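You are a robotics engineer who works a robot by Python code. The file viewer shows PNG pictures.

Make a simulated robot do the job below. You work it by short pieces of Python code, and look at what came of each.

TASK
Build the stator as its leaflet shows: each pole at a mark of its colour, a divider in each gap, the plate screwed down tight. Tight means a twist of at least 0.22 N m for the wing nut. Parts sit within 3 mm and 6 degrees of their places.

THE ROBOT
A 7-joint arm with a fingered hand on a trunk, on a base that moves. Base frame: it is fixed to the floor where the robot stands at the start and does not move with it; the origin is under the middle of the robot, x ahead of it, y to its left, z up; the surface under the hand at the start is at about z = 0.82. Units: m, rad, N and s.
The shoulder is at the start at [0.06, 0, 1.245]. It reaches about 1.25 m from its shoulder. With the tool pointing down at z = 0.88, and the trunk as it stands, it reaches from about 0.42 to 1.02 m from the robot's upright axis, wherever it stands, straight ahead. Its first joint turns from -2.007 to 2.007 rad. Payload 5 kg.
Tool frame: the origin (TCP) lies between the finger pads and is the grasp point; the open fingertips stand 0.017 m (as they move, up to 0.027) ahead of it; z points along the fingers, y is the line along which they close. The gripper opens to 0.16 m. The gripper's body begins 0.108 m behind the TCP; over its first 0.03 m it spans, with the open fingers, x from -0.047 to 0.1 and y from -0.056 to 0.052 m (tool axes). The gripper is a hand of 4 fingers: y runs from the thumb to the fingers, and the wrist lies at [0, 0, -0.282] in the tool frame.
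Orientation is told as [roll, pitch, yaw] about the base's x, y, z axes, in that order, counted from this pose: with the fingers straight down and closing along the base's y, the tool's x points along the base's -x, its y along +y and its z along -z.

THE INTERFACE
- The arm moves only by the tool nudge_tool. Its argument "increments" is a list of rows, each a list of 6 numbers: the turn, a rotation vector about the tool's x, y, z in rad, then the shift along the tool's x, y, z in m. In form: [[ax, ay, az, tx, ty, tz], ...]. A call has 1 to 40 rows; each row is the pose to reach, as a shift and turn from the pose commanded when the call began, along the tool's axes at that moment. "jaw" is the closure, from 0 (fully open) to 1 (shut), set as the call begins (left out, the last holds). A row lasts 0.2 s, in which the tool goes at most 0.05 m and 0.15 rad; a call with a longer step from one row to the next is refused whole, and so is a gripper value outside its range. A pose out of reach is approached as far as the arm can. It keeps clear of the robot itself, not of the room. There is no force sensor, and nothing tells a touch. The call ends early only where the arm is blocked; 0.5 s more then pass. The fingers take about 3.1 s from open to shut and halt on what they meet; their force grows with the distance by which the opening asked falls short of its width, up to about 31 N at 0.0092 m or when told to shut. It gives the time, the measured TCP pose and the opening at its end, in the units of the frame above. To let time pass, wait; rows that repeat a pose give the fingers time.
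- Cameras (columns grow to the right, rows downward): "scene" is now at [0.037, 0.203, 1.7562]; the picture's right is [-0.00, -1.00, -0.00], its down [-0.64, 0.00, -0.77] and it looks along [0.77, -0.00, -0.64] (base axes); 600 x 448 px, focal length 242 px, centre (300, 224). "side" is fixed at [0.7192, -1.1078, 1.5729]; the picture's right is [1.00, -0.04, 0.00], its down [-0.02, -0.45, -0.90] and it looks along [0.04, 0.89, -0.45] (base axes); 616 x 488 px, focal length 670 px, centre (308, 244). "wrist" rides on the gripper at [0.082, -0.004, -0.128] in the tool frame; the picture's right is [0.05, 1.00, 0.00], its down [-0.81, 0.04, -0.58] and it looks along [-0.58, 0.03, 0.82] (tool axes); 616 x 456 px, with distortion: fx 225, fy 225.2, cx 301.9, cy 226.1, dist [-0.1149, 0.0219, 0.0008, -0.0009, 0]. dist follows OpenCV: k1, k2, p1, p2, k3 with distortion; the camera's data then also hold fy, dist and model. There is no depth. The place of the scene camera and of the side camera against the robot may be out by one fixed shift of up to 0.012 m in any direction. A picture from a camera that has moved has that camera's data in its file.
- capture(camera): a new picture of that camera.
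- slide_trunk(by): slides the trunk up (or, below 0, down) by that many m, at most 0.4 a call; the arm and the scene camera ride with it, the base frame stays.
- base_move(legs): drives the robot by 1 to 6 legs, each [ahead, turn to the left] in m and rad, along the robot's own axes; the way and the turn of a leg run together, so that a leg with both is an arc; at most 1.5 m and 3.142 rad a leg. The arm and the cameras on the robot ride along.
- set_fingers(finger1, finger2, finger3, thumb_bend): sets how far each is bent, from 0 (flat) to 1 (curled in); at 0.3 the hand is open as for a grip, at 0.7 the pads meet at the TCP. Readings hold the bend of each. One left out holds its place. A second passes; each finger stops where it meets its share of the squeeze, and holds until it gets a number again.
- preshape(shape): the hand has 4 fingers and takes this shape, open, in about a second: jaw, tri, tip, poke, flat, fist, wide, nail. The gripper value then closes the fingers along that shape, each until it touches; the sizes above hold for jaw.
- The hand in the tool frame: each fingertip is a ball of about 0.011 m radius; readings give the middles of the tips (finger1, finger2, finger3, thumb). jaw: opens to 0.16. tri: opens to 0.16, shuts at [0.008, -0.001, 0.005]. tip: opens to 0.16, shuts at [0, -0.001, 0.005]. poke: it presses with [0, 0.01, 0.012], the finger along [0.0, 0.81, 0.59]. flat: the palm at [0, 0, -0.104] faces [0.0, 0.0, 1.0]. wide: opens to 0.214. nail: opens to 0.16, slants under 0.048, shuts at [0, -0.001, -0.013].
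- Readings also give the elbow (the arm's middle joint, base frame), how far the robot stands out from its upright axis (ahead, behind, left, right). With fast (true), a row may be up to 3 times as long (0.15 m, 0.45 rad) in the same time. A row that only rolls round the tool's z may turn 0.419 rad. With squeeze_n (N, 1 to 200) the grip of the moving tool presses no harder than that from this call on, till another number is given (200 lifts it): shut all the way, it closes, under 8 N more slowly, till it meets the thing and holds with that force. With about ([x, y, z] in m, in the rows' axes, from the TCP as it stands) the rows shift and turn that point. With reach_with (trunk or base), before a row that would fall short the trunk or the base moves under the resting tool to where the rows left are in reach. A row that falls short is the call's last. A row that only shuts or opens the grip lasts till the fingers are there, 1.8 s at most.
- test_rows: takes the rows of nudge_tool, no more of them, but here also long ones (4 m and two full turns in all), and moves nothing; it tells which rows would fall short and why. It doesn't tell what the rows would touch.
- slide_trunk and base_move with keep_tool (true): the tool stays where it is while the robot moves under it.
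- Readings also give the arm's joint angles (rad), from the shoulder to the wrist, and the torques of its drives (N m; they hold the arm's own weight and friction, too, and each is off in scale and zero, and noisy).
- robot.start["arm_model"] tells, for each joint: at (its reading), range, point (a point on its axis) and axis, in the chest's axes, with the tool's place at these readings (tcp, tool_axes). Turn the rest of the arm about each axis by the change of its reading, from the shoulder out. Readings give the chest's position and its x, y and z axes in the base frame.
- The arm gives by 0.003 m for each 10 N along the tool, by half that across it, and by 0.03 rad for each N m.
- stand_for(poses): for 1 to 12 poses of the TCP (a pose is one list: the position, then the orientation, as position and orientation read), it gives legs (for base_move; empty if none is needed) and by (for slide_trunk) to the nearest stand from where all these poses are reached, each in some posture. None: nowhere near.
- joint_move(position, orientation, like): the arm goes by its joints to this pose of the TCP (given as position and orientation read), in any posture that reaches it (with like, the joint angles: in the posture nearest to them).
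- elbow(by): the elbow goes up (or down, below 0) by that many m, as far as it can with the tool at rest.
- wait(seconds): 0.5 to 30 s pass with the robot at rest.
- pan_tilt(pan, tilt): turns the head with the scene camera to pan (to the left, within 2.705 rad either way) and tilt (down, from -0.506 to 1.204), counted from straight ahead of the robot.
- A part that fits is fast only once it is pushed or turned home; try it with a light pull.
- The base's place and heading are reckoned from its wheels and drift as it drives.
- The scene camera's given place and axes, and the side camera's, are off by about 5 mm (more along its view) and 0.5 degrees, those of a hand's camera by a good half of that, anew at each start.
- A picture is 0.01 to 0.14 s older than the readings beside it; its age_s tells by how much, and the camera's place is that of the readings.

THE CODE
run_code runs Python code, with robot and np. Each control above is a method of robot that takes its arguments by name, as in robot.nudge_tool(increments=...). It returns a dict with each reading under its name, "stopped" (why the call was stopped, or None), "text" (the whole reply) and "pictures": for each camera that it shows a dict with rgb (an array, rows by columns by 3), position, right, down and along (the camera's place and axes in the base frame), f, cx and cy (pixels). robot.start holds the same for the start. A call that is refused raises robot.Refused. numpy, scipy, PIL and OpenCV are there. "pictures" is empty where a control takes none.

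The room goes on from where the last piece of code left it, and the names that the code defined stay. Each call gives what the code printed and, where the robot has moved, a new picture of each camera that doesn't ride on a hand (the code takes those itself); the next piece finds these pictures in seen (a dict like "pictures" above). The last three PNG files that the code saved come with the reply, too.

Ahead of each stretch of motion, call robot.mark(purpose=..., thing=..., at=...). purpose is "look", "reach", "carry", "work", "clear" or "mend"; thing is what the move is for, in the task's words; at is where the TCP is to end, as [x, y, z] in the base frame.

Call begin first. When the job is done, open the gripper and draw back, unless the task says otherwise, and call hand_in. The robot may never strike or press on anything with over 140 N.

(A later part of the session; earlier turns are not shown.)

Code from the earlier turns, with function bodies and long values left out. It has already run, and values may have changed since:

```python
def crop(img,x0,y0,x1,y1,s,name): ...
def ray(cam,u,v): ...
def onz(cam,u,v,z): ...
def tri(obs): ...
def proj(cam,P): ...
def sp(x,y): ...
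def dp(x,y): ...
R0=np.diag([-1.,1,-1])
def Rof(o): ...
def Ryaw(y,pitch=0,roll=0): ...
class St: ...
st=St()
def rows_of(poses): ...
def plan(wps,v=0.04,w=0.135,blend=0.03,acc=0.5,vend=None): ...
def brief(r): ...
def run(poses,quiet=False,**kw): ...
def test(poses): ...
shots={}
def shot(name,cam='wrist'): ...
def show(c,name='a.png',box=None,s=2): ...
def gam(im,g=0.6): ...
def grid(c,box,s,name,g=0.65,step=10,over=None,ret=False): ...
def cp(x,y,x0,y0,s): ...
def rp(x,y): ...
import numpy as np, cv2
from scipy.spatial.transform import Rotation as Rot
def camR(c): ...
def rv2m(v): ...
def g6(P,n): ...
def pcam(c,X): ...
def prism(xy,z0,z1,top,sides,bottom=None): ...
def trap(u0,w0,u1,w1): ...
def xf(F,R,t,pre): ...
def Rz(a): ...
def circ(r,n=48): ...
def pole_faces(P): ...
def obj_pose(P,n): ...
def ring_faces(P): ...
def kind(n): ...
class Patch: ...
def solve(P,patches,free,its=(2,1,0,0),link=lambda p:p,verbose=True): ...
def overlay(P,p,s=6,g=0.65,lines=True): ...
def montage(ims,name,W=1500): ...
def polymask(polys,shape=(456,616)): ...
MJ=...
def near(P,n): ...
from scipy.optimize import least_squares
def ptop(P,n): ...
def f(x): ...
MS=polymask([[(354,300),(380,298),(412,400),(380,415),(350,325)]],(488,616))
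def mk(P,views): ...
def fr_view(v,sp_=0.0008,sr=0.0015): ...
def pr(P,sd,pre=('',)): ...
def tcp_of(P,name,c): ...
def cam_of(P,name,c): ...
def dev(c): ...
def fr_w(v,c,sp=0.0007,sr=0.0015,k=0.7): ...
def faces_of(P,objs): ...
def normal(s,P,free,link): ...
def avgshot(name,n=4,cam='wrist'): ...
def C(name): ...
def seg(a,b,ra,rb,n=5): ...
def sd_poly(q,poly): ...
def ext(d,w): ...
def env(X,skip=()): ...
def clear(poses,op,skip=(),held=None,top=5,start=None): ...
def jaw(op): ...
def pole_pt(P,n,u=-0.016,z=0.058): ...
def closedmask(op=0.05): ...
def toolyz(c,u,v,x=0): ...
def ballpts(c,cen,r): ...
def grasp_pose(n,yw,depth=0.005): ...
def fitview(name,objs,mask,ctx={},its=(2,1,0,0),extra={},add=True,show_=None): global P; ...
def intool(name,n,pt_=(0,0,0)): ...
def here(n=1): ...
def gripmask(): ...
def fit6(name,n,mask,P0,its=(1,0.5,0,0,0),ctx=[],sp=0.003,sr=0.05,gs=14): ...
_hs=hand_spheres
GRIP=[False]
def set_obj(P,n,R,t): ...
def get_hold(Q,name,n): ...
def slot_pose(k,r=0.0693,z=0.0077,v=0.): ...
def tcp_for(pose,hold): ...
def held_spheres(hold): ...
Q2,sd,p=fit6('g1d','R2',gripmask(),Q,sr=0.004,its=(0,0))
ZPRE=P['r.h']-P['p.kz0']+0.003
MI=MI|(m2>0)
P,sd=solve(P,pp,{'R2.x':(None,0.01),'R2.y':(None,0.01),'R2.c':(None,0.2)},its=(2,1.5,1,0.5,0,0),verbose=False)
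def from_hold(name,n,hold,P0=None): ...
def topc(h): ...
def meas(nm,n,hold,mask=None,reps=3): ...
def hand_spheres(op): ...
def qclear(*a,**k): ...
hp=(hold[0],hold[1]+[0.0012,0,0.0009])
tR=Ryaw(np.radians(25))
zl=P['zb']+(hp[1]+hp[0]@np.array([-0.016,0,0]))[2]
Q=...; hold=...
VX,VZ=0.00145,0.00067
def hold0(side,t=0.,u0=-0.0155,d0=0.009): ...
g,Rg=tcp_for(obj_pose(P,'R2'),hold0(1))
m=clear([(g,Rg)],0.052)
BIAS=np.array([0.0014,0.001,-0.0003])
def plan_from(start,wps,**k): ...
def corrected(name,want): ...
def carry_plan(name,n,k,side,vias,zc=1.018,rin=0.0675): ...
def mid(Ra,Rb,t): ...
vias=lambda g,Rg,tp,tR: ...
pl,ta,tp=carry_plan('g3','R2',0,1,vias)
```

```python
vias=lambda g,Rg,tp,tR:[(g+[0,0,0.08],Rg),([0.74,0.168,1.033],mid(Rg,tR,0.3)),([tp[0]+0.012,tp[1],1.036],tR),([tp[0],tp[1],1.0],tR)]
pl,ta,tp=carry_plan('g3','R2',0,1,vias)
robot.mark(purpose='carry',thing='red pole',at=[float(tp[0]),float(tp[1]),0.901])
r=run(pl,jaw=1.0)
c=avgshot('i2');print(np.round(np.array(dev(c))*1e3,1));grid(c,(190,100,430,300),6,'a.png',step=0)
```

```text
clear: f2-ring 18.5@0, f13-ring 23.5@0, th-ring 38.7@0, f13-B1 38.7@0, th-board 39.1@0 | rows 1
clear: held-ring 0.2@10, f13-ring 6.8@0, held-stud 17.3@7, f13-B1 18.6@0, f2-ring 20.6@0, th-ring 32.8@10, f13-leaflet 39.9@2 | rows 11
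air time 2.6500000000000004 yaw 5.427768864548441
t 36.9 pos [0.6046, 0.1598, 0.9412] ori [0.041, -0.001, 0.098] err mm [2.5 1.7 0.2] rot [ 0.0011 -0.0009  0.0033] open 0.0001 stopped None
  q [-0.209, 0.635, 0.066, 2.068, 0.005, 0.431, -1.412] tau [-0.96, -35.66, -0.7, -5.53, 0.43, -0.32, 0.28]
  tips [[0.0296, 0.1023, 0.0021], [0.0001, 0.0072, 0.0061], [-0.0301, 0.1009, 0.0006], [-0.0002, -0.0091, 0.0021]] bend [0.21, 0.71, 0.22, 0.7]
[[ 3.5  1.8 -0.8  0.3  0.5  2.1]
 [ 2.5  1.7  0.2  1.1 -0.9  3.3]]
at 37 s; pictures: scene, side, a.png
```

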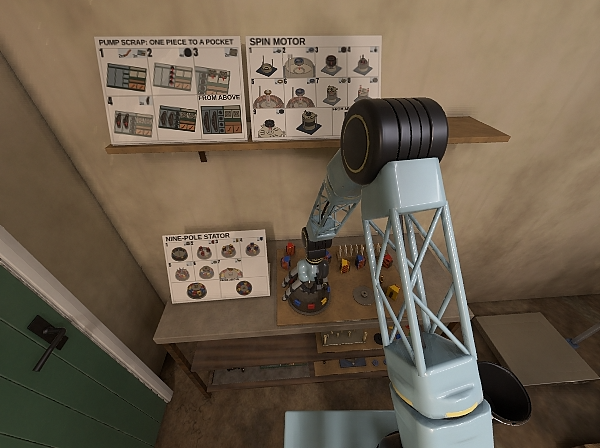

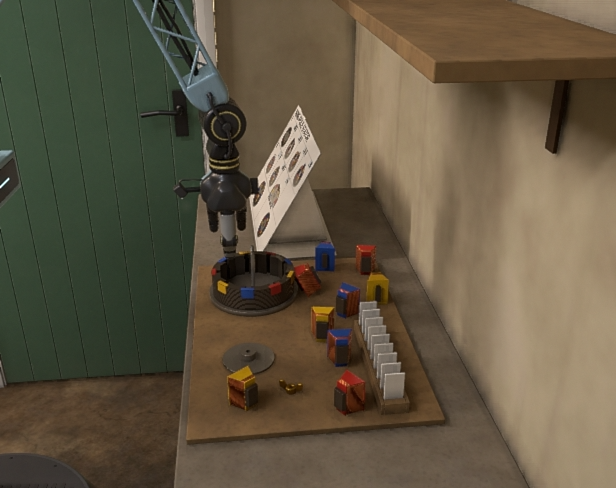

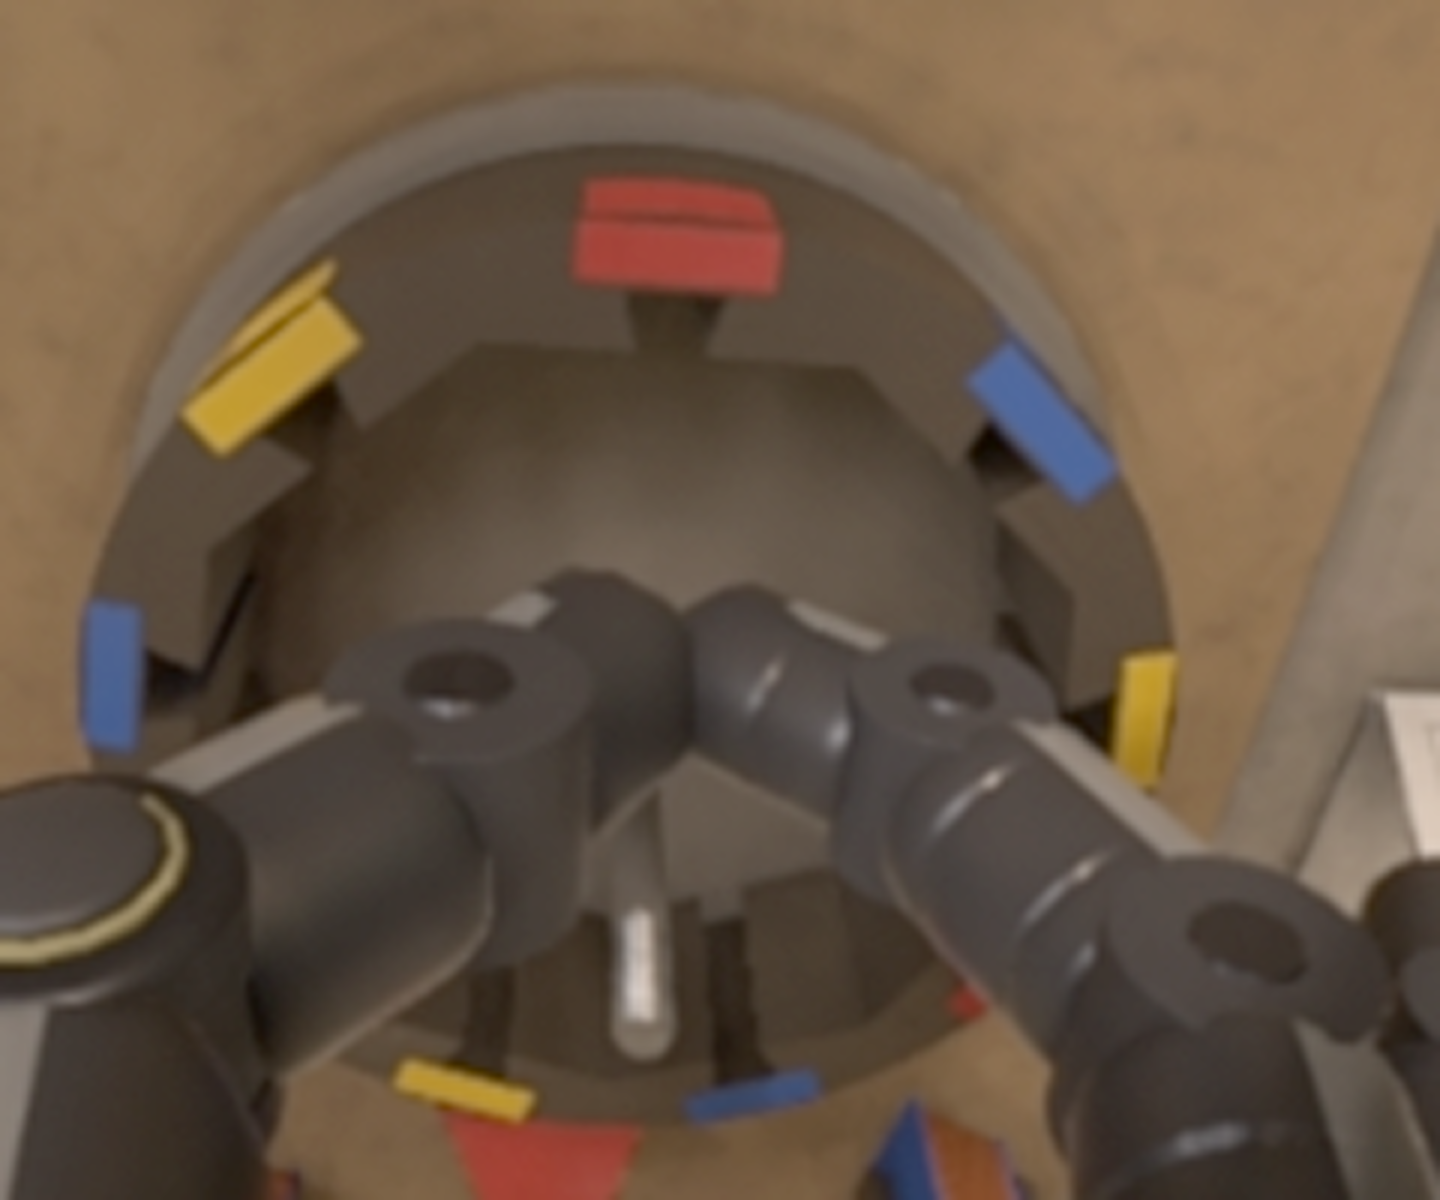

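```python
s=avgshot('side2',6,'side')
for k in 'xyzabc': P['v_side2.'+k]=P['v_side0.'+k]
ps=fitview('i2',['ring','B1','R1','Y1','R3','B3'],MI,add=False,extra={k:(None,0.003 if k[-1]!='c' else 0.05) for k in ('ring.x','ring.y','ring.c')})
montage([np.array(grid(s,(270,235,350,315),9,'',ret=True)),np.array(grid(shots['i2'],(240,260,350,350),8,'',ret=True)),np.array(grid(seen['scene'],(280,240,330,290),12,'',ret=True))],'a.png',1650)
for l in st.log: print(np.round(l[0],3),l[2]['opening'],l[2]['joint torques'])
```

```text
v_i2.x 3.06(0.19)  v_i2.y 1.99(0.25)  v_i2.z 0.54(0.07)  v_i2.a 1.74(0.38)  v_i2.b 0.68(0.48)  v_i2.c 3.06(0.67)  ring.x 651.82(0.18)  ring.y 163.10(0.21)  ring.c 3211.93(0.76)
res [np.float64(2.2), np.float64(2.8), np.float64(4.1), np.float64(3.6), np.float64(2.4), np.float64(3.4)]
[ 0.72 -0.13  0.98] 0.1602 [-1.43, -41.83, 2.21, -7.77, 0.45, -0.38, 0.33]
[0.7   0.165 0.975] 0.1602 [-0.11, -39.01, 1.32, -9.05, 0.43, -0.53, 0.27]
[0.655 0.53  1.09 ] 0.1602 [-1.48, -39.02, -6.57, -10.59, -0.21, -0.23, 0.38]
[0.809 0.189 0.945] 0.0509 [-1.83, -47.93, 2.65, -9.75, 0.34, -0.38, 0.3]
[0.813 0.188 0.894] 0.0509 [-1.69, -49.24, -1.97, -9.52, 0.33, -0.47, 0.15]
[0.813 0.188 0.894] 0.0282 [-1.08, -50.8, -2.23, -9.72, 0.37, -0.32, 0.37]
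[0.605 0.159 0.942] 0.0001 [-0.81, -36.55, -1.04, -6.21, 0.42, -0.44, 0.33]
[0.815 0.189 0.892] 0.0468 [-0.85, -49.87, -2.18, -9.62, 0.47, -0.34, 0.35]
[0.813 0.188 0.892] 0.03 [-1.49, -49.68, -1.92, -9.95, 0.56, -0.28, 0.36]
[0.813 0.188 0.912] 0.0289 [-0.75, -51.0, -1.85, -11.97, 0.53, -0.28, 0.32]
[0.809 0.188 0.912] 0.0272 [-1.29, -52.16, -2.19, -10.64, 0.37, -0.49, 0.26]
[0.784 0.174 0.894] 0.026 [-1.24, -47.49, -0.47, -9.15, 0.58, -0.44, 0.33]
[0.779 0.17  0.89 ] 0.0511 [-0.8, -47.02, 1.91, -9.18, 0.6, -0.44, 0.33]
[0.602 0.158 0.941] 0.0001 [-0.96, -35.66, -0.7, -5.53, 0.43, -0.32, 0.28]
at 37 s; pictures: a.png
```

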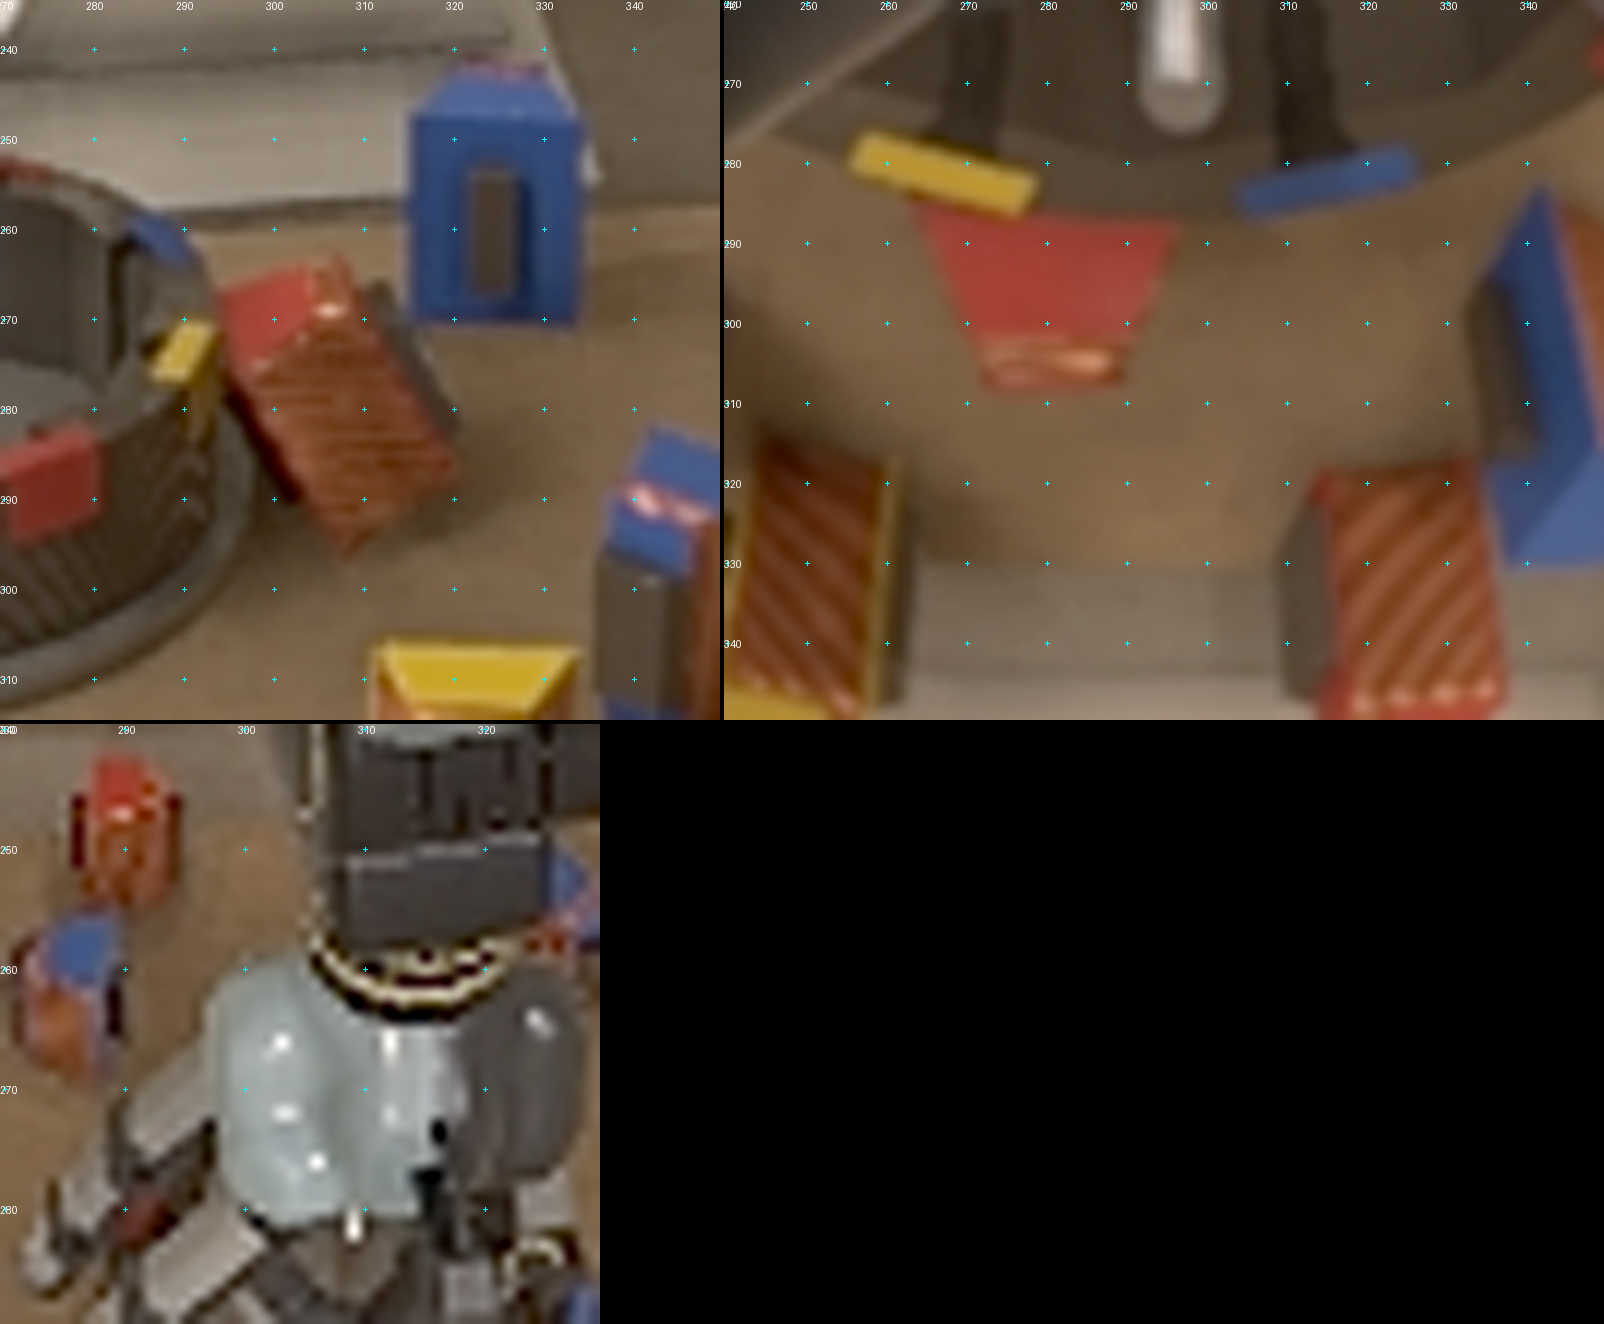

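```python
def track(ref,img,box):
    x0,y0,x1,y1=box;a=cv2.cvtColor(gam(ref,0.6),cv2.COLOR_RGB2GRAY).astype(np.float32);b=cv2.cvtColor(gam(img,0.6),cv2.COLOR_RGB2GRAY).astype(np.float32)
    hp=lambda z:cv2.resize(z-cv2.GaussianBlur(z,(0,0),4),None,fx=4,fy=4,interpolation=cv2.INTER_CUBIC)
    A=hp(a)[y0*4:y1*4,x0*4:x1*4];B=hp(b)[(y0-8)*4:(y1+8)*4,(x0-8)*4:(x1+8)*4]
    m=cv2.matchTemplate(B,A,cv2.TM_CCOEFF_NORMED);j,i=np.unravel_index(m.argmax(),m.shape);return (i/4-8,j/4-8,round(float(m.max()),2))
for n in ('g1c','g1d','g2c','l1','l2','l3','l4'):
    print(n,'thumb dip',track(shots['l1']['rgb'],shots[n]['rgb'],(230,205,252,222)),'finger dip',track(shots['l1']['rgb'],shots[n]['rgb'],(364,209,386,226)),'finger tip',track(shots['l1']['rgb'],shots[n]['rgb'],(332,204,352,226)),'th pip',track(shots['l1']['rgb'],shots[n]['rgb'],(150,235,195,262)))
Q=dict(P);Q.update({k:Q2[k] for k in Q2 if k.startswith('R2.')});h,_,_=meas('g1d','R2',get_hold(Q,'g1d','R2'))
ims=[np.array(grid(shots[n],(225,170,395,245),4,'',ret=True,step=10,g=0.5)) for n in ('g1d','g2c','l1','l3','l4','i2')]
montage(ims,'a.png',1400)
```

```text
g1c thumb dip (np.float64(-0.5), np.float64(-0.5), 0.98) finger dip (np.float64(1.75), np.float64(0.25), 0.98) finger tip (np.float64(2.0), np.float64(-0.25), 0.98) th pip (np.float64(0.5), np.float64(0.0), 0.98)
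g1d thumb dip (np.float64(-0.5), np.float64(-0.5), 0.98) finger dip (np.float64(1.75), np.float64(0.25), 0.98) finger tip (np.float64(2.0), np.float64(-0.25), 0.98) th pip (np.float64(0.5), np.float64(0.0), 0.98)
g2c thumb dip (np.float64(-1.75), np.float64(0.0), 0.98) finger dip (np.float64(0.5), np.float64(0.0), 0.98) finger tip (np.float64(0.5), np.float64(0.0), 0.99) th pip (np.float64(-1.5), np.float64(0.25), 0.97)
l1 thumb dip (np.float64(0.0), np.float64(0.0), 1.0) finger dip (np.float64(0.0), np.float64(0.0), 1.0) finger tip (np.float64(0.0), np.float64(0.0), 1.0) th pip (np.float64(0.0), np.float64(0.0), 1.0)
l2 thumb dip (np.float64(0.0), np.float64(0.0), 0.99) finger dip (np.float64(-0.75), np.float64(0.0), 0.99) finger tip (np.float64(-0.75), np.float64(0.0), 0.99) th pip (np.float64(0.0), np.float64(0.0), 1.0)
l3 thumb dip (np.float64(1.25), np.float64(0.0), 0.99) finger dip (np.float64(-1.25), np.float64(0.0), 0.97) finger tip (np.float64(-1.5), np.float64(0.0), 0.99) th pip (np.float64(1.25), np.float64(-0.25), 0.98)
l4 thumb dip (np.float64(4.75), np.float64(0.25), 0.81) finger dip (np.float64(-1.75), np.float64(0.0), 0.66) finger tip (np.float64(-2.0), np.float64(0.25), 0.78) th pip (np.float64(2.5), np.float64(-0.5), 0.97)
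g1d 18.9 [ 2.56  0.58  4.52  8.46  8.83 16.57] 0.0282 res 3.2
at 37 s; pictures: a.png
```

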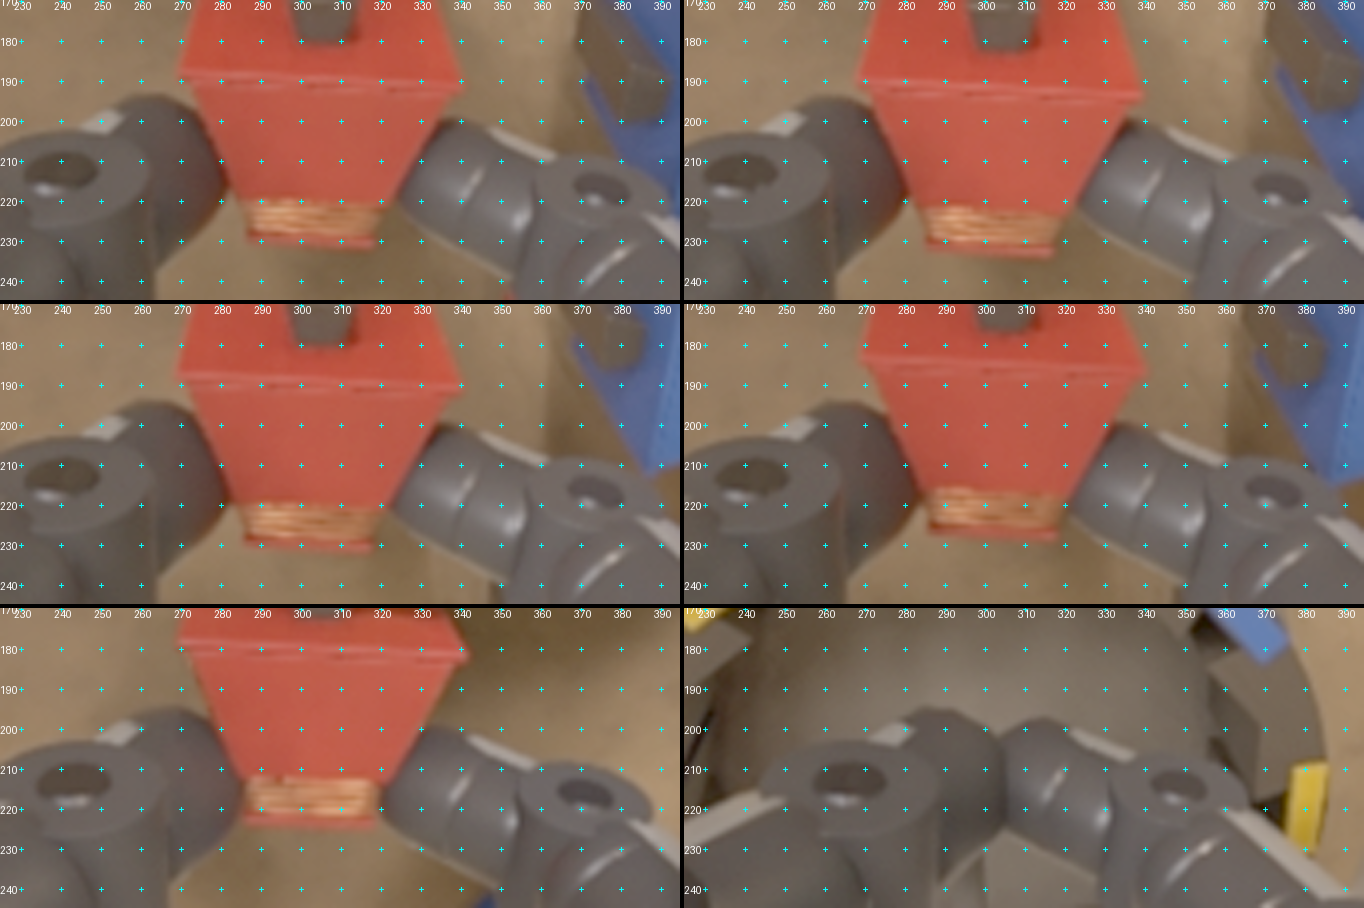

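```python
P.update({'ring.x':0.65155,'ring.y':0.1627,'ring.c':3.21135})
ps=fitview('i2',['ring','B1','R1','Y1','R3','B3'],MI,add=False,its=(0.5,0,0))
th=np.radians(32);yw=np.radians(180);Rp=Rz(yw)@rv2m([0,th,0]);top=np.array([P['ring.x']+0.0885,0.152,0]);t_=top-Rp@np.array([0,0,P['p.H']]);t_[2]=P['zb']
set_obj(P,'R2',Rp,t_)
ps_=Patch(P,'side2',shots['side2'],['B1'],ss=6),Patch(P,'side2',shots['side2'],['ring'],ctx=['R2'],ss=4),Patch(P,'side2',shots['side2'],['B2'],ss=6,mask=MS),Patch(P,'side2',shots['side2'],['R3'],ss=6)
P,sd=solve(P,ps_,{'v_side2.'+k:(None,0.002) for k in 'abc'},its=(1,0.5,0),verbose=False);print([round((P['v_side2.'+k]-P['v_side0.'+k])*1e3,2) for k in 'abc'])
for it in range(2):
    pp=[Patch(P,'i2',shots['i2'],['R2'],ctx=['ring'],mask=MI,ss=6),Patch(P,'side2',shots['side2'],['R2'],ctx=['ring','B1'],ss=6)]
    P,sd=solve(P,pp,{'R2.'+k:(None,0.005 if k in 'xyz' else 0.1) for k in 'xyzabc'},its=(3,2,2,1.5,1,0.5,0),verbose=False);pr(P,sd)
montage([overlay(P,p,9) for p in pp],'a.png')
R_,t_=obj_pose(P,'R2');print(R_,np.degrees(np.arccos(R_[2,2])))
for v in (-0.022,0,0.022): q=R_@np.array([0,v,P['p.H']])+t_;print(q,np.hypot(q[0]-P['ring.x'],q[1]-P['ring.y']),R_@np.array([0,v,0])+t_)
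```

```text
v_i2.x 2.78(0.03)  v_i2.y 1.49(0.03)  v_i2.z 0.43(0.06)  v_i2.a 2.64(0.30)  v_i2.b -0.11(0.41)  v_i2.c 3.99(0.16)
res [np.float64(2.2), np.float64(2.9), np.float64(4.1), np.float64(3.6), np.float64(2.5), np.float64(3.2)]
[np.float64(0.03), np.float64(-0.23), np.float64(0.24)]
R2.x 768.04(0.75)  R2.y 158.29(1.19)  R2.z -1.81(0.48)  R2.a 25.37(24.45)  R2.b -458.85(13.47)  R2.c 3213.49(20.71)
R2.x 765.64(0.78)  R2.y 159.21(1.49)  R2.z -1.55(0.45)  R2.a 53.75(28.62)  R2.b -429.02(14.86)  R2.c 3277.00(20.85)
[[-0.8995  0.134  -0.4158]
 [-0.1236 -0.991  -0.0521]
 [-0.419   0.0045  0.908 ]] 24.77346861662345
[0.7384 0.178  0.887 ] 0.08814246018897495 [0.7627 0.181  0.8339]
[0.7413 0.1562 0.8871] 0.08999746966816553 [0.7656 0.1592 0.834 ]
[0.7443 0.1344 0.8872] 0.09694315920283195 [0.7686 0.1374 0.8341]
at 37 s; pictures: a.png
```

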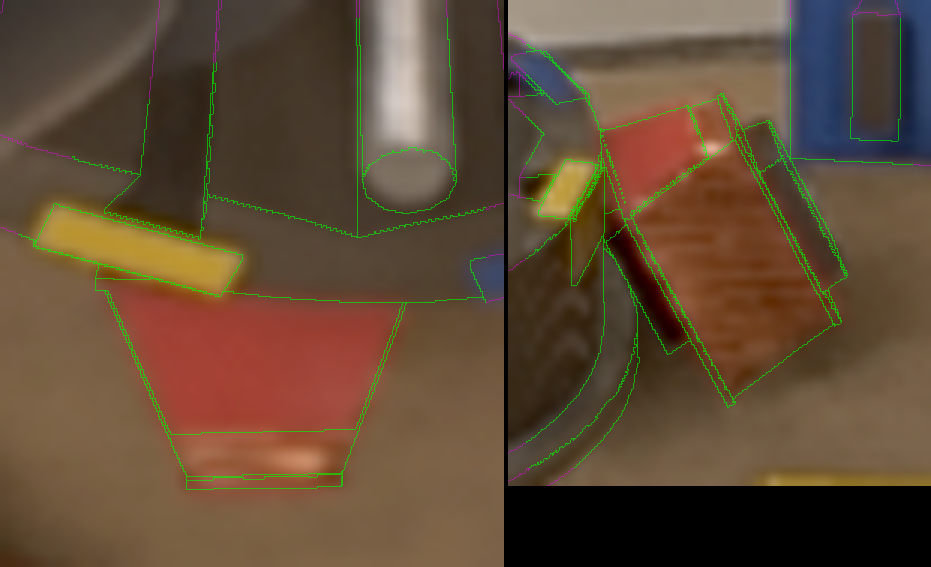

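```python
ci,cs=C('i2'),C('side2');H_,L_,Wb,Wf=P['p.H'],P['p.L'],P['p.Wb']/2,P['p.Wf']/2
obs=[(ci,(-L_,Wf,H_),(272,308.3)),(ci,(-L_,-Wf,H_),(289.3,308.7)),(cs,(0,Wb,0),(308.2,296.7)),(cs,(-L_,Wf,0),(320.8,287.3)),(cs,(0,-Wb,H_),(293.3,267)),(cs,(0,Wb,H_),(297.3,276)),(cs,(-L_,-Wf,H_),(307.3,262.7)),(cs,(-L_,Wf,H_),(308.5,268.5))]
def posef(x): return Rz(x[2])@rv2m([0,x[3],0]),np.array([x[0],x[1],P['zb']])
f=lambda x:np.ravel([(proj(c,posef(x)[0]@np.array(q)+posef(x)[1])[0]-uv)*(2 if c is ci else 1) for c,q,uv in obs])
s_=least_squares(f,[0.766,0.159,3.2,0.45]);print(s_.x,np.round(s_.fun,1))
Rp,t_=posef(s_.x);set_obj(P,'R2',Rp,t_)
pp=[Patch(P,'i2',shots['i2'],['R2'],ctx=['ring'],mask=MI,ss=6),Patch(P,'side2',shots['side2'],['R2'],ctx=['ring','B1'],ss=6)]
montage([overlay(P,p,9) for p in pp],'a.png')
n_=Rp[:,2];tg_=-Rp[:,0];cpt=Rp@np.array([-0.021,0,H_])+t_;print(cpt,n_)
Rt=Ryaw(s_.x[2]-np.pi,0,0.15);ball=np.array([0,-0.001,0.004])
tc=lambda a,b:cpt+n_*(0.0115+a)+tg_*b-Rt@ball-BIAS
_hs0=_hs
pl=plan([(st.p+[0,0,0.045],st.R),([0.72,0.157,0.99],Rt),(tc(0.022,-0.008),Rt,0.03),(tc(0.004,-0.005),Rt,0.015),(tc(-0.004,0.007),Rt,0.005)],blend=0.012)
GRIP[0]=True;clear(pl,0.0,skip=['R2']);print([np.round(p[0],4) for p in pl[-7:]])
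```

```text
[0.7671 0.1595 3.2559 0.4597] [-0.1  0.6 -0.1 -0.4  0.2  0.2  0.   0.1 -0.  -0.4 -1.1  0.5 -0.  -0.5  0.4 -1.6]
[0.76   0.1587 0.8973] [-0.4408 -0.0506  0.8962]
clear: th-ring 7.5@8, f2-ring 8.1@8, f13-B1 18.7@11, f2-stud 19.5@3, th-stud 20.8@3 | rows 12
[array([0.7264, 0.1565, 0.9661]), array([0.7339, 0.1558, 0.9387]), array([0.7406, 0.156 , 0.9228]), array([0.7482, 0.1569, 0.9143]), array([0.7526, 0.1574, 0.9127]), array([0.7574, 0.158 , 0.9121]), array([0.7615, 0.1584, 0.9115])]
at 37 s; pictures: a.png
```

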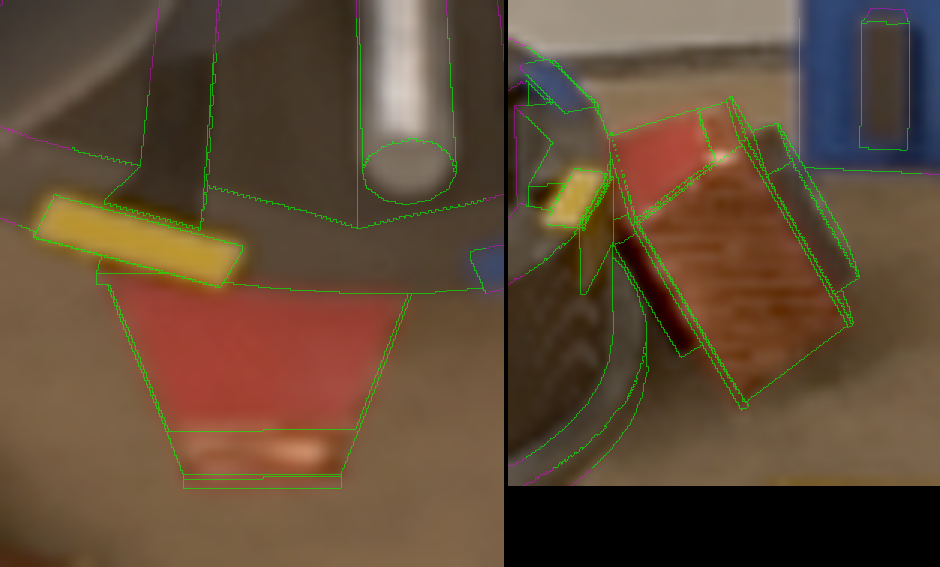

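```python
robot.mark(purpose='mend',thing='red pole',at=[float(a) for a in pl[-1][0]])
r=run(pl)
s=avgshot('side3',3,'side');c=avgshot('m1')
montage([np.array(grid(s,(270,215,350,315),7,'',ret=True)),np.array(grid(c,(200,100,420,300),4,'',ret=True,step=0))],'a.png',1650)
```

```text
t 39.7 pos [0.763, 0.1599, 0.9114] ori [0.151, 0.002, 0.113] err mm [ 1.5  1.5 -0.1] rot [ 0.0008  0.0021 -0.0014] open 0.0001 stopped None
  q [-0.054, 0.874, 0.157, 1.635, 0.054, 0.635, -1.571] tau [-2.69, -45.89, -0.08, -8.18, 0.63, -0.47, 0.33]
  tips [[0.0301, 0.0948, 0.0049], [0.0001, 0.0072, 0.0061], [-0.0306, 0.0958, 0.0047], [-0.0002, -0.0091, 0.0021]] bend [0.27, 0.71, 0.27, 0.7]
at 40 s; pictures: scene, side, a.png
```

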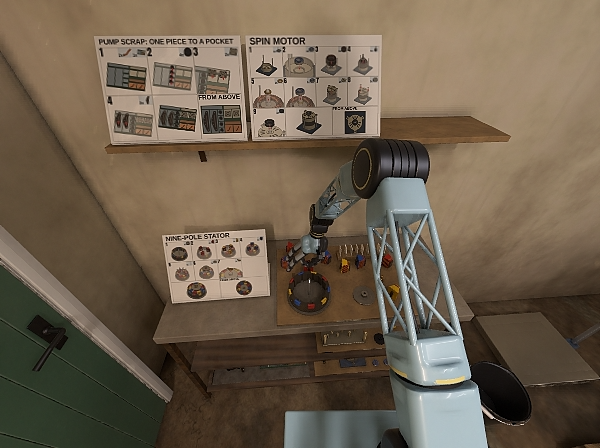

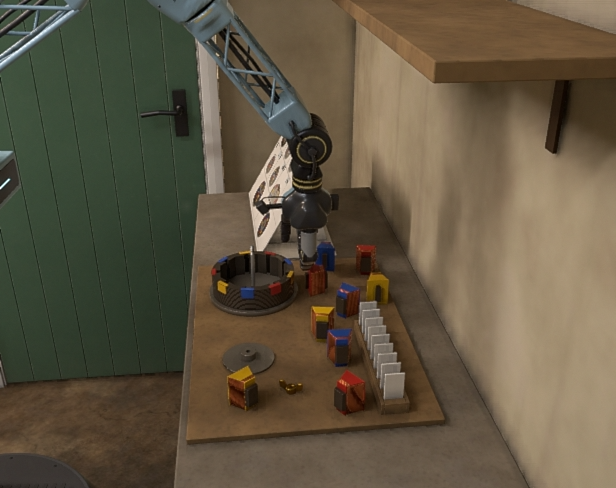

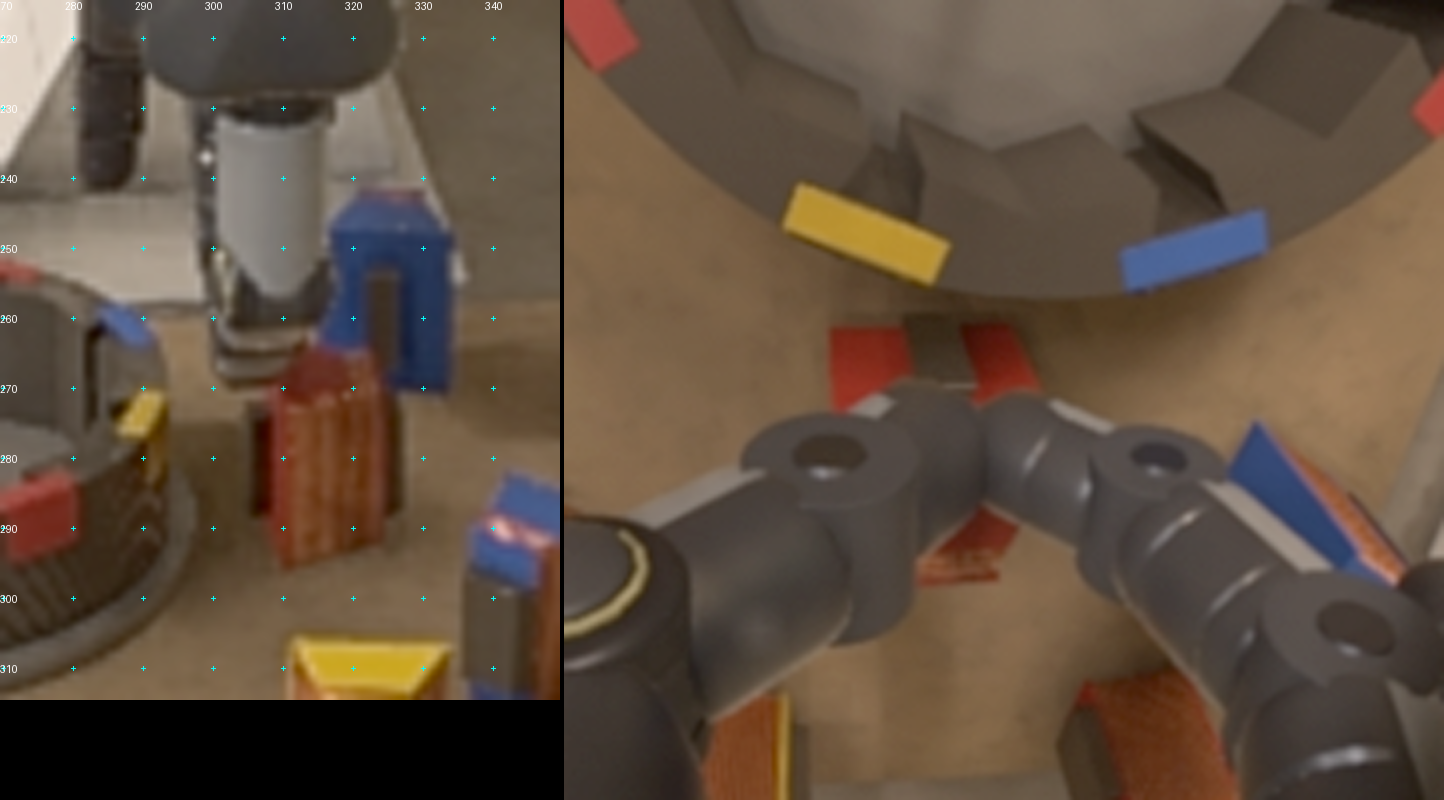

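```python
P['R2.a']=P['R2.b']=P['R2.z']=0;P['R2.c']=3.2559;P['R2.x']=0.7675;P['R2.y']=0.1595
for k in 'xyzabc': P['v_side3.'+k]=P['v_side2.'+k]
ps=fitview('m1',['ring','Y1','Y2','B2'],MI,add=False)
pp=[Patch(P,'m1',shots['m1'],['R2'],ctx=['ring'],mask=MI,ss=6),Patch(P,'side3',shots['side3'],['R2'],ctx=['ring','B1'],ss=6,mask=polymask([[(290,200),(318,200),(318,262),(310,270),(290,271)]],(488,616)))]
P,sd=solve(P,pp,{'R2.x':(None,0.005),'R2.y':(None,0.005),'R2.c':(None,0.1)},its=(2,1.5,1,0.5,0,0),verbose=False);pr(P,sd)
montage([overlay(P,p,7) for p in pp],'a.png')
RF,RT=0.0095,0.0115
al=np.arctan2(Wb-Wf,L_);nA=np.array([-np.sin(al),np.cos(al)]);nB=nA*[1,-1];dA=nA@[0,Wb-0.0004]
def tri_geom(psi,dy=0.003,gap=0.):
    X=np.array([np.cos(psi),np.sin(psi)]);Yv=np.array([np.sin(psi),-np.cos(psi)])
    def f(x):
        C_=x[:2];f2=C_+Yv*x[2];th=C_-Yv*(x[2]+0.0015);f1=C_+X*0.03+Yv*(x[2]-dy)
        return [nB@f2-dA-RF+0.001,nA@th-dA-RT+0.001,f1[0]-RF+0.0007-gap]
    x=least_squares(f,[-0.02,0,0.025]).x;C_=x[:2];f2=C_+Yv*x[2];th=C_-Yv*(x[2]+0.0015);f1=C_+X*0.03+Yv*(x[2]-dy)
    s=np.linalg.solve(np.c_[nA,-nB],f2-th);cr=th+nA*s[0]
    return C_,x[2],th-nA*RT,f2-nB*RF,f1,cr[1]-f1[1]
for d in (0,5,8,10,12,14): print(d,[np.round(np.array(a)*1e3,1) for a in tri_geom(np.radians(d))])
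```

```text
v_m1.x 1.66(0.02)  v_m1.y 1.36(0.02)  v_m1.z -1.09(0.04)  v_m1.a 2.45(0.32)  v_m1.b 4.11(0.43)  v_m1.c -0.28(0.11)
res [np.float64(2.2), np.float64(3.9), np.float64(3.5), np.float64(2.0)]
R2.x 770.91(0.15)  R2.y 159.78(0.17)  R2.c 3242.50(8.23)
0 [array([-21.2,   0.3]), np.float64(23.7), array([-17.4,  14.6]), array([-18.1, -14.4]), array([  8.8, -20.4]), np.float64(21.4)]
5 [array([-22.8,  -0.4]), np.float64(23.2), array([-21.2,  13.3]), array([-17.7, -14.5]), array([  8.8, -17.9]), np.float64(12.3)]
8 [array([-23.7,  -0.8]), np.float64(23.0), array([-23.3,  12.6]), array([-17.3, -14.6]), array([  8.8, -16.5]), np.float64(6.9)]
10 [array([-24.2,  -1.1]), np.float64(22.9), array([-24.6,  12.1]), array([-17.1, -14.7]), array([  8.8, -15.5]), np.float64(3.4)]
12 [array([-24.7,  -1.4]), np.float64(22.9), array([-26. ,  11.6]), array([-16.8, -14.8]), array([  8.8, -14.6]), np.float64(-0.1)]
14 [array([-25.1,  -1.7]), np.float64(22.9), array([-27.2,  11.2]), array([-16.4, -15. ]), array([  8.8, -13.7]), np.float64(-3.5)]
at 40 s; pictures: a.png
```

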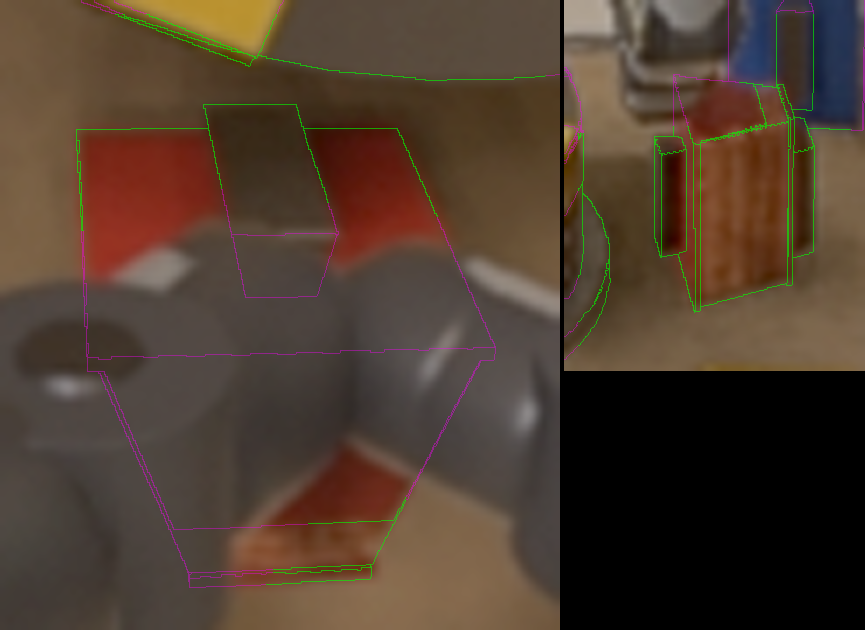

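```python
SHAPE=['jaw']
def hand_spheres(op):
    S=_hs0(op)
    if SHAPE[0]=='jaw':
        f=S['f2'];S['f1']=f+[0.03,0,0,0];S['f3']=f-[0.03,0,0,0];del S['f13']
    elif GRIP[0]:
        S['f13']=np.vstack([S['f13']]+[np.array(seg((x,y,z),(x,y2,z2),0.0105,0.0115,3)+seg((x,y2,z2),(x,0.072,-0.06),0.0115,0.013)) for x in (0.03,-0.03) for y,z,y2,z2 in ((0.094,0.0045,0.091,-0.022),(0.111,-0.004,0.101,-0.029))])
    return S
def holdJ(side=1,psi=np.radians(9),depth=0.009,gap=0.,roll=0.04):
    C_=tri_geom(psi,gap=gap)[0]
    z=np.array([0,roll,-1.]);z/=np.linalg.norm(z);u=np.array([side*np.cos(psi),np.sin(psi),0.]);u-=z*(u@z);u/=np.linalg.norm(u)
    R=np.c_[u,np.cross(z,u),z];return R,np.array([0,0.0007,0.005])-R@np.array([C_[0],side*C_[1],P['p.H']-depth])
g,Rg=tcp_for(obj_pose(P,'R2'),holdJ());print(g,Rot.from_matrix(Rg@R0).as_euler('xyz'))
BIAS=np.array([0.0014,0.0013,-0.0004])
up=g-BIAS+[0,0,0.045]
clear([(g,Rg)],0.05,start=(up,Rg));clear([(up,Rg)],0.16,start=(up,Rg));clear([(up,Rg)],0.1,start=(up,Rg))
robot.mark(purpose='reach',thing='red pole',at=[float(a) for a in g])
r=run(plan([(st.p+[0.003,0,0.012],st.R),(up,Rg)],blend=0.02,acc=0.7),quiet=True)
r=robot.preshape(shape='jaw');st.last=r;brief(r)
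c=avgshot('j0');show(c,'a.png')
```

```text
[0.7949 0.1623 0.89  ] [0.04   0.     0.2579]
clear: f1-R2 3.0@0, f2-R2 7.3@0, f1-ring 9.8@0, th-R2 11.5@0, f3-R2 20.2@0 | rows 1
clear: th-B2 23.6@0, f3-B1 29.0@0, f2-B1 34.5@0, f1-ring 40.2@0, f1-B1 54.2@0 | rows 1
clear: th-B2 33.0@0, f1-ring 33.8@0, f3-B1 37.0@0, f1-R2 41.6@0, f2-R2 43.6@0 | rows 1
t 41.7 pos [0.7944, 0.1628, 0.9363] ori [0.039, -0.003, 0.258] err mm [0.9 1.8 0.9] rot [-0.0002 -0.0032  0.0001] open 0.1596 stopped None
  q [-0.134, 0.878, 0.101, 1.531, -0.058, 0.735, -1.585] tau [-1.0, -46.36, 0.17, -9.19, 0.41, -0.3, 0.41]
  tips [[0.0302, 0.0909, 0.0049], [0.0005, 0.085, 0.0081], [-0.0302, 0.0907, 0.0057], [-0.0007, -0.0847, 0.0079]] bend [0.3, 0.33, 0.3, 0.32]
at 42 s; pictures: scene, side, a.png
```

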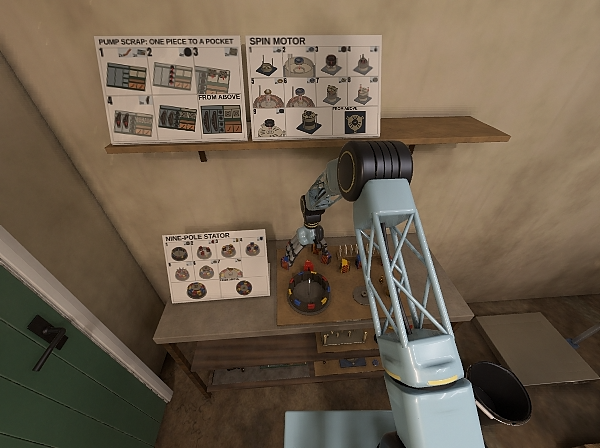

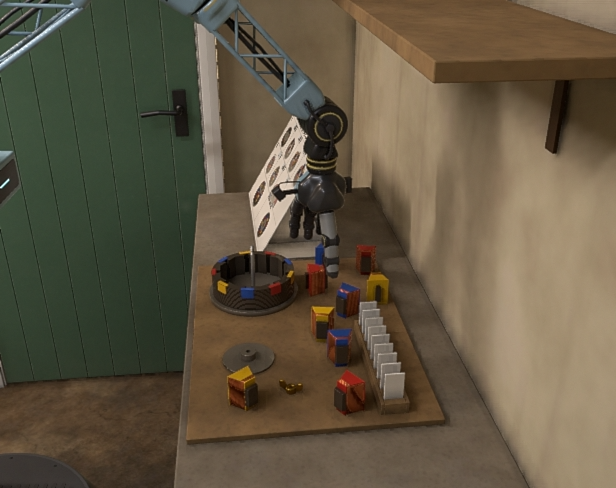

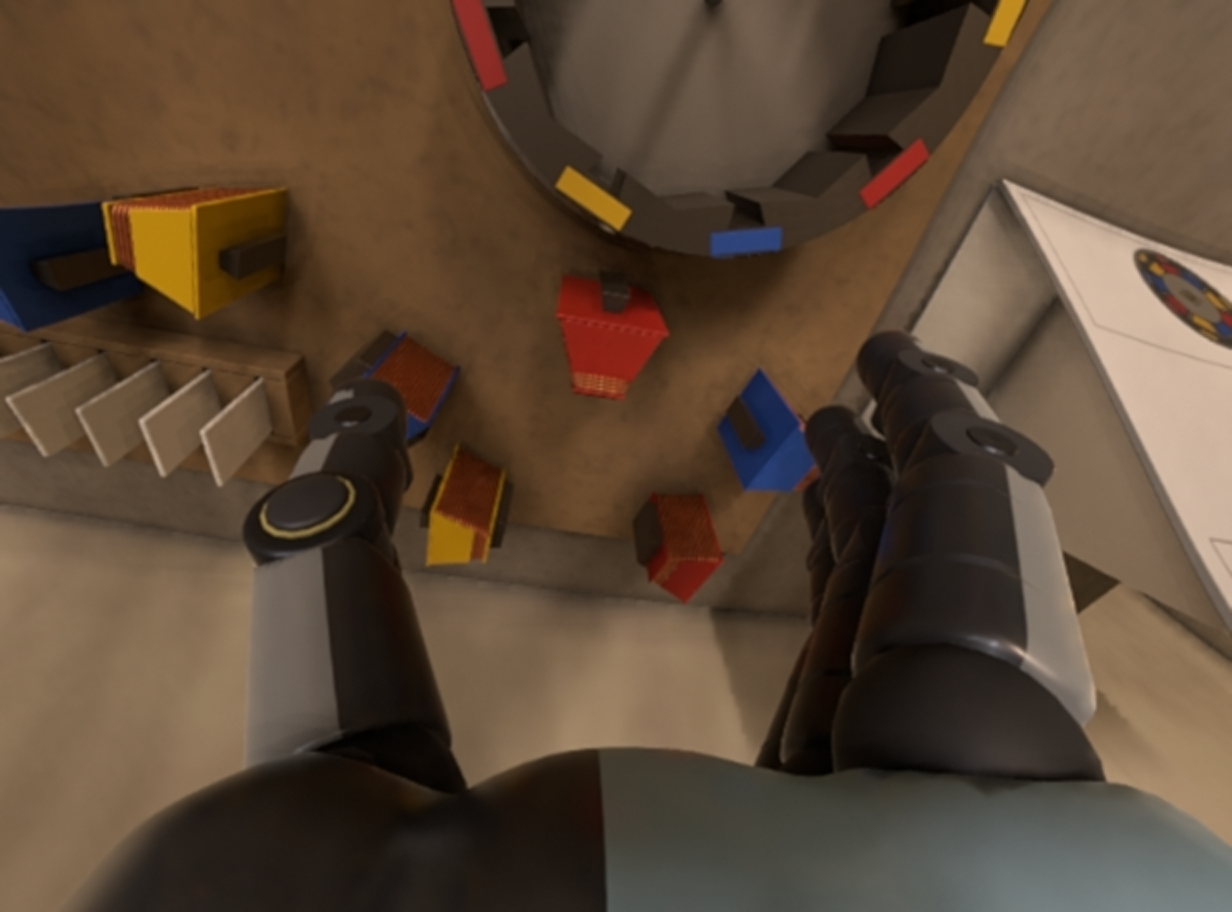

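```python
MJ2=MJ&polymask([[(150,188),(200,188),(207,240),(205,280),(150,280)],[(400,210),(430,198),(430,300),(395,300)]])
ex={k:(None,0.003 if k[-1]!='c' else 0.1) for k in ('R2.x','R2.y','R2.c')}
ps=fitview('j0',['R2','B1','Y1','Y2','R1','ring'],MJ2,extra=ex,add=False,its=(1,0.5,0,0))
g,Rg=tcp_for(obj_pose(P,'R2'),holdJ());print(g,Rot.from_matrix(Rg@R0).as_euler('xyz'))
pl=[(st.p+(g-BIAS+[0,0,0.03]-st.p)*t,mid(st.R,Rg,t)) for t in np.linspace(0,1,9)[1:]**2]
pl+=plan_from(pl[-1],[(g-BIAS,Rg,0.008)],acc=0.3)
clear(pl[-5:],0.055,start=pl[-6])
r=run(pl,jaw=jaw(0.055))
c=avgshot('j1');show(c,'a.png')
```

```text
v_j0.x 1.42(0.03)  v_j0.y 0.93(0.03)  v_j0.z 0.54(0.04)  v_j0.a 2.77(0.30)  v_j0.b -3.74(0.36)  v_j0.c -0.61(0.13)  R2.x 770.77(0.11)  R2.y 159.93(0.09)  R2.c 3257.96(6.03)
res [np.float64(3.1), np.float64(2.5), np.float64(3.5), np.float64(3.4), np.float64(2.3), np.float64(2.4)]
[0.7947 0.1628 0.89  ] [0.04   0.     0.2733]
clear: f1-R2 5.3@4, f1-ring 7.4@4, f2-R2 8.0@4, th-R2 14.5@3, f3-R2 21.0@4 | rows 5
t 47.0 pos [0.7951, 0.1623, 0.8895] ori [0.04, -0.002, 0.274] err mm [ 1.8  0.8 -0.9] rot [ 0.0006 -0.0019  0.0007] open 0.0554 stopped None
  q [-0.133, 0.948, 0.105, 1.518, -0.073, 0.681, -1.593] tau [-0.73, -48.11, 0.02, -9.66, 0.37, -0.29, 0.26]
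  tips [[0.0304, 0.0378, 0.006], [0.0001, 0.0382, 0.0062], [-0.0298, 0.0378, 0.006], [0.0003, -0.0395, 0.004]] bend [0.56, 0.56, 0.56, 0.56]
at 47 s; pictures: scene, side, a.png
```

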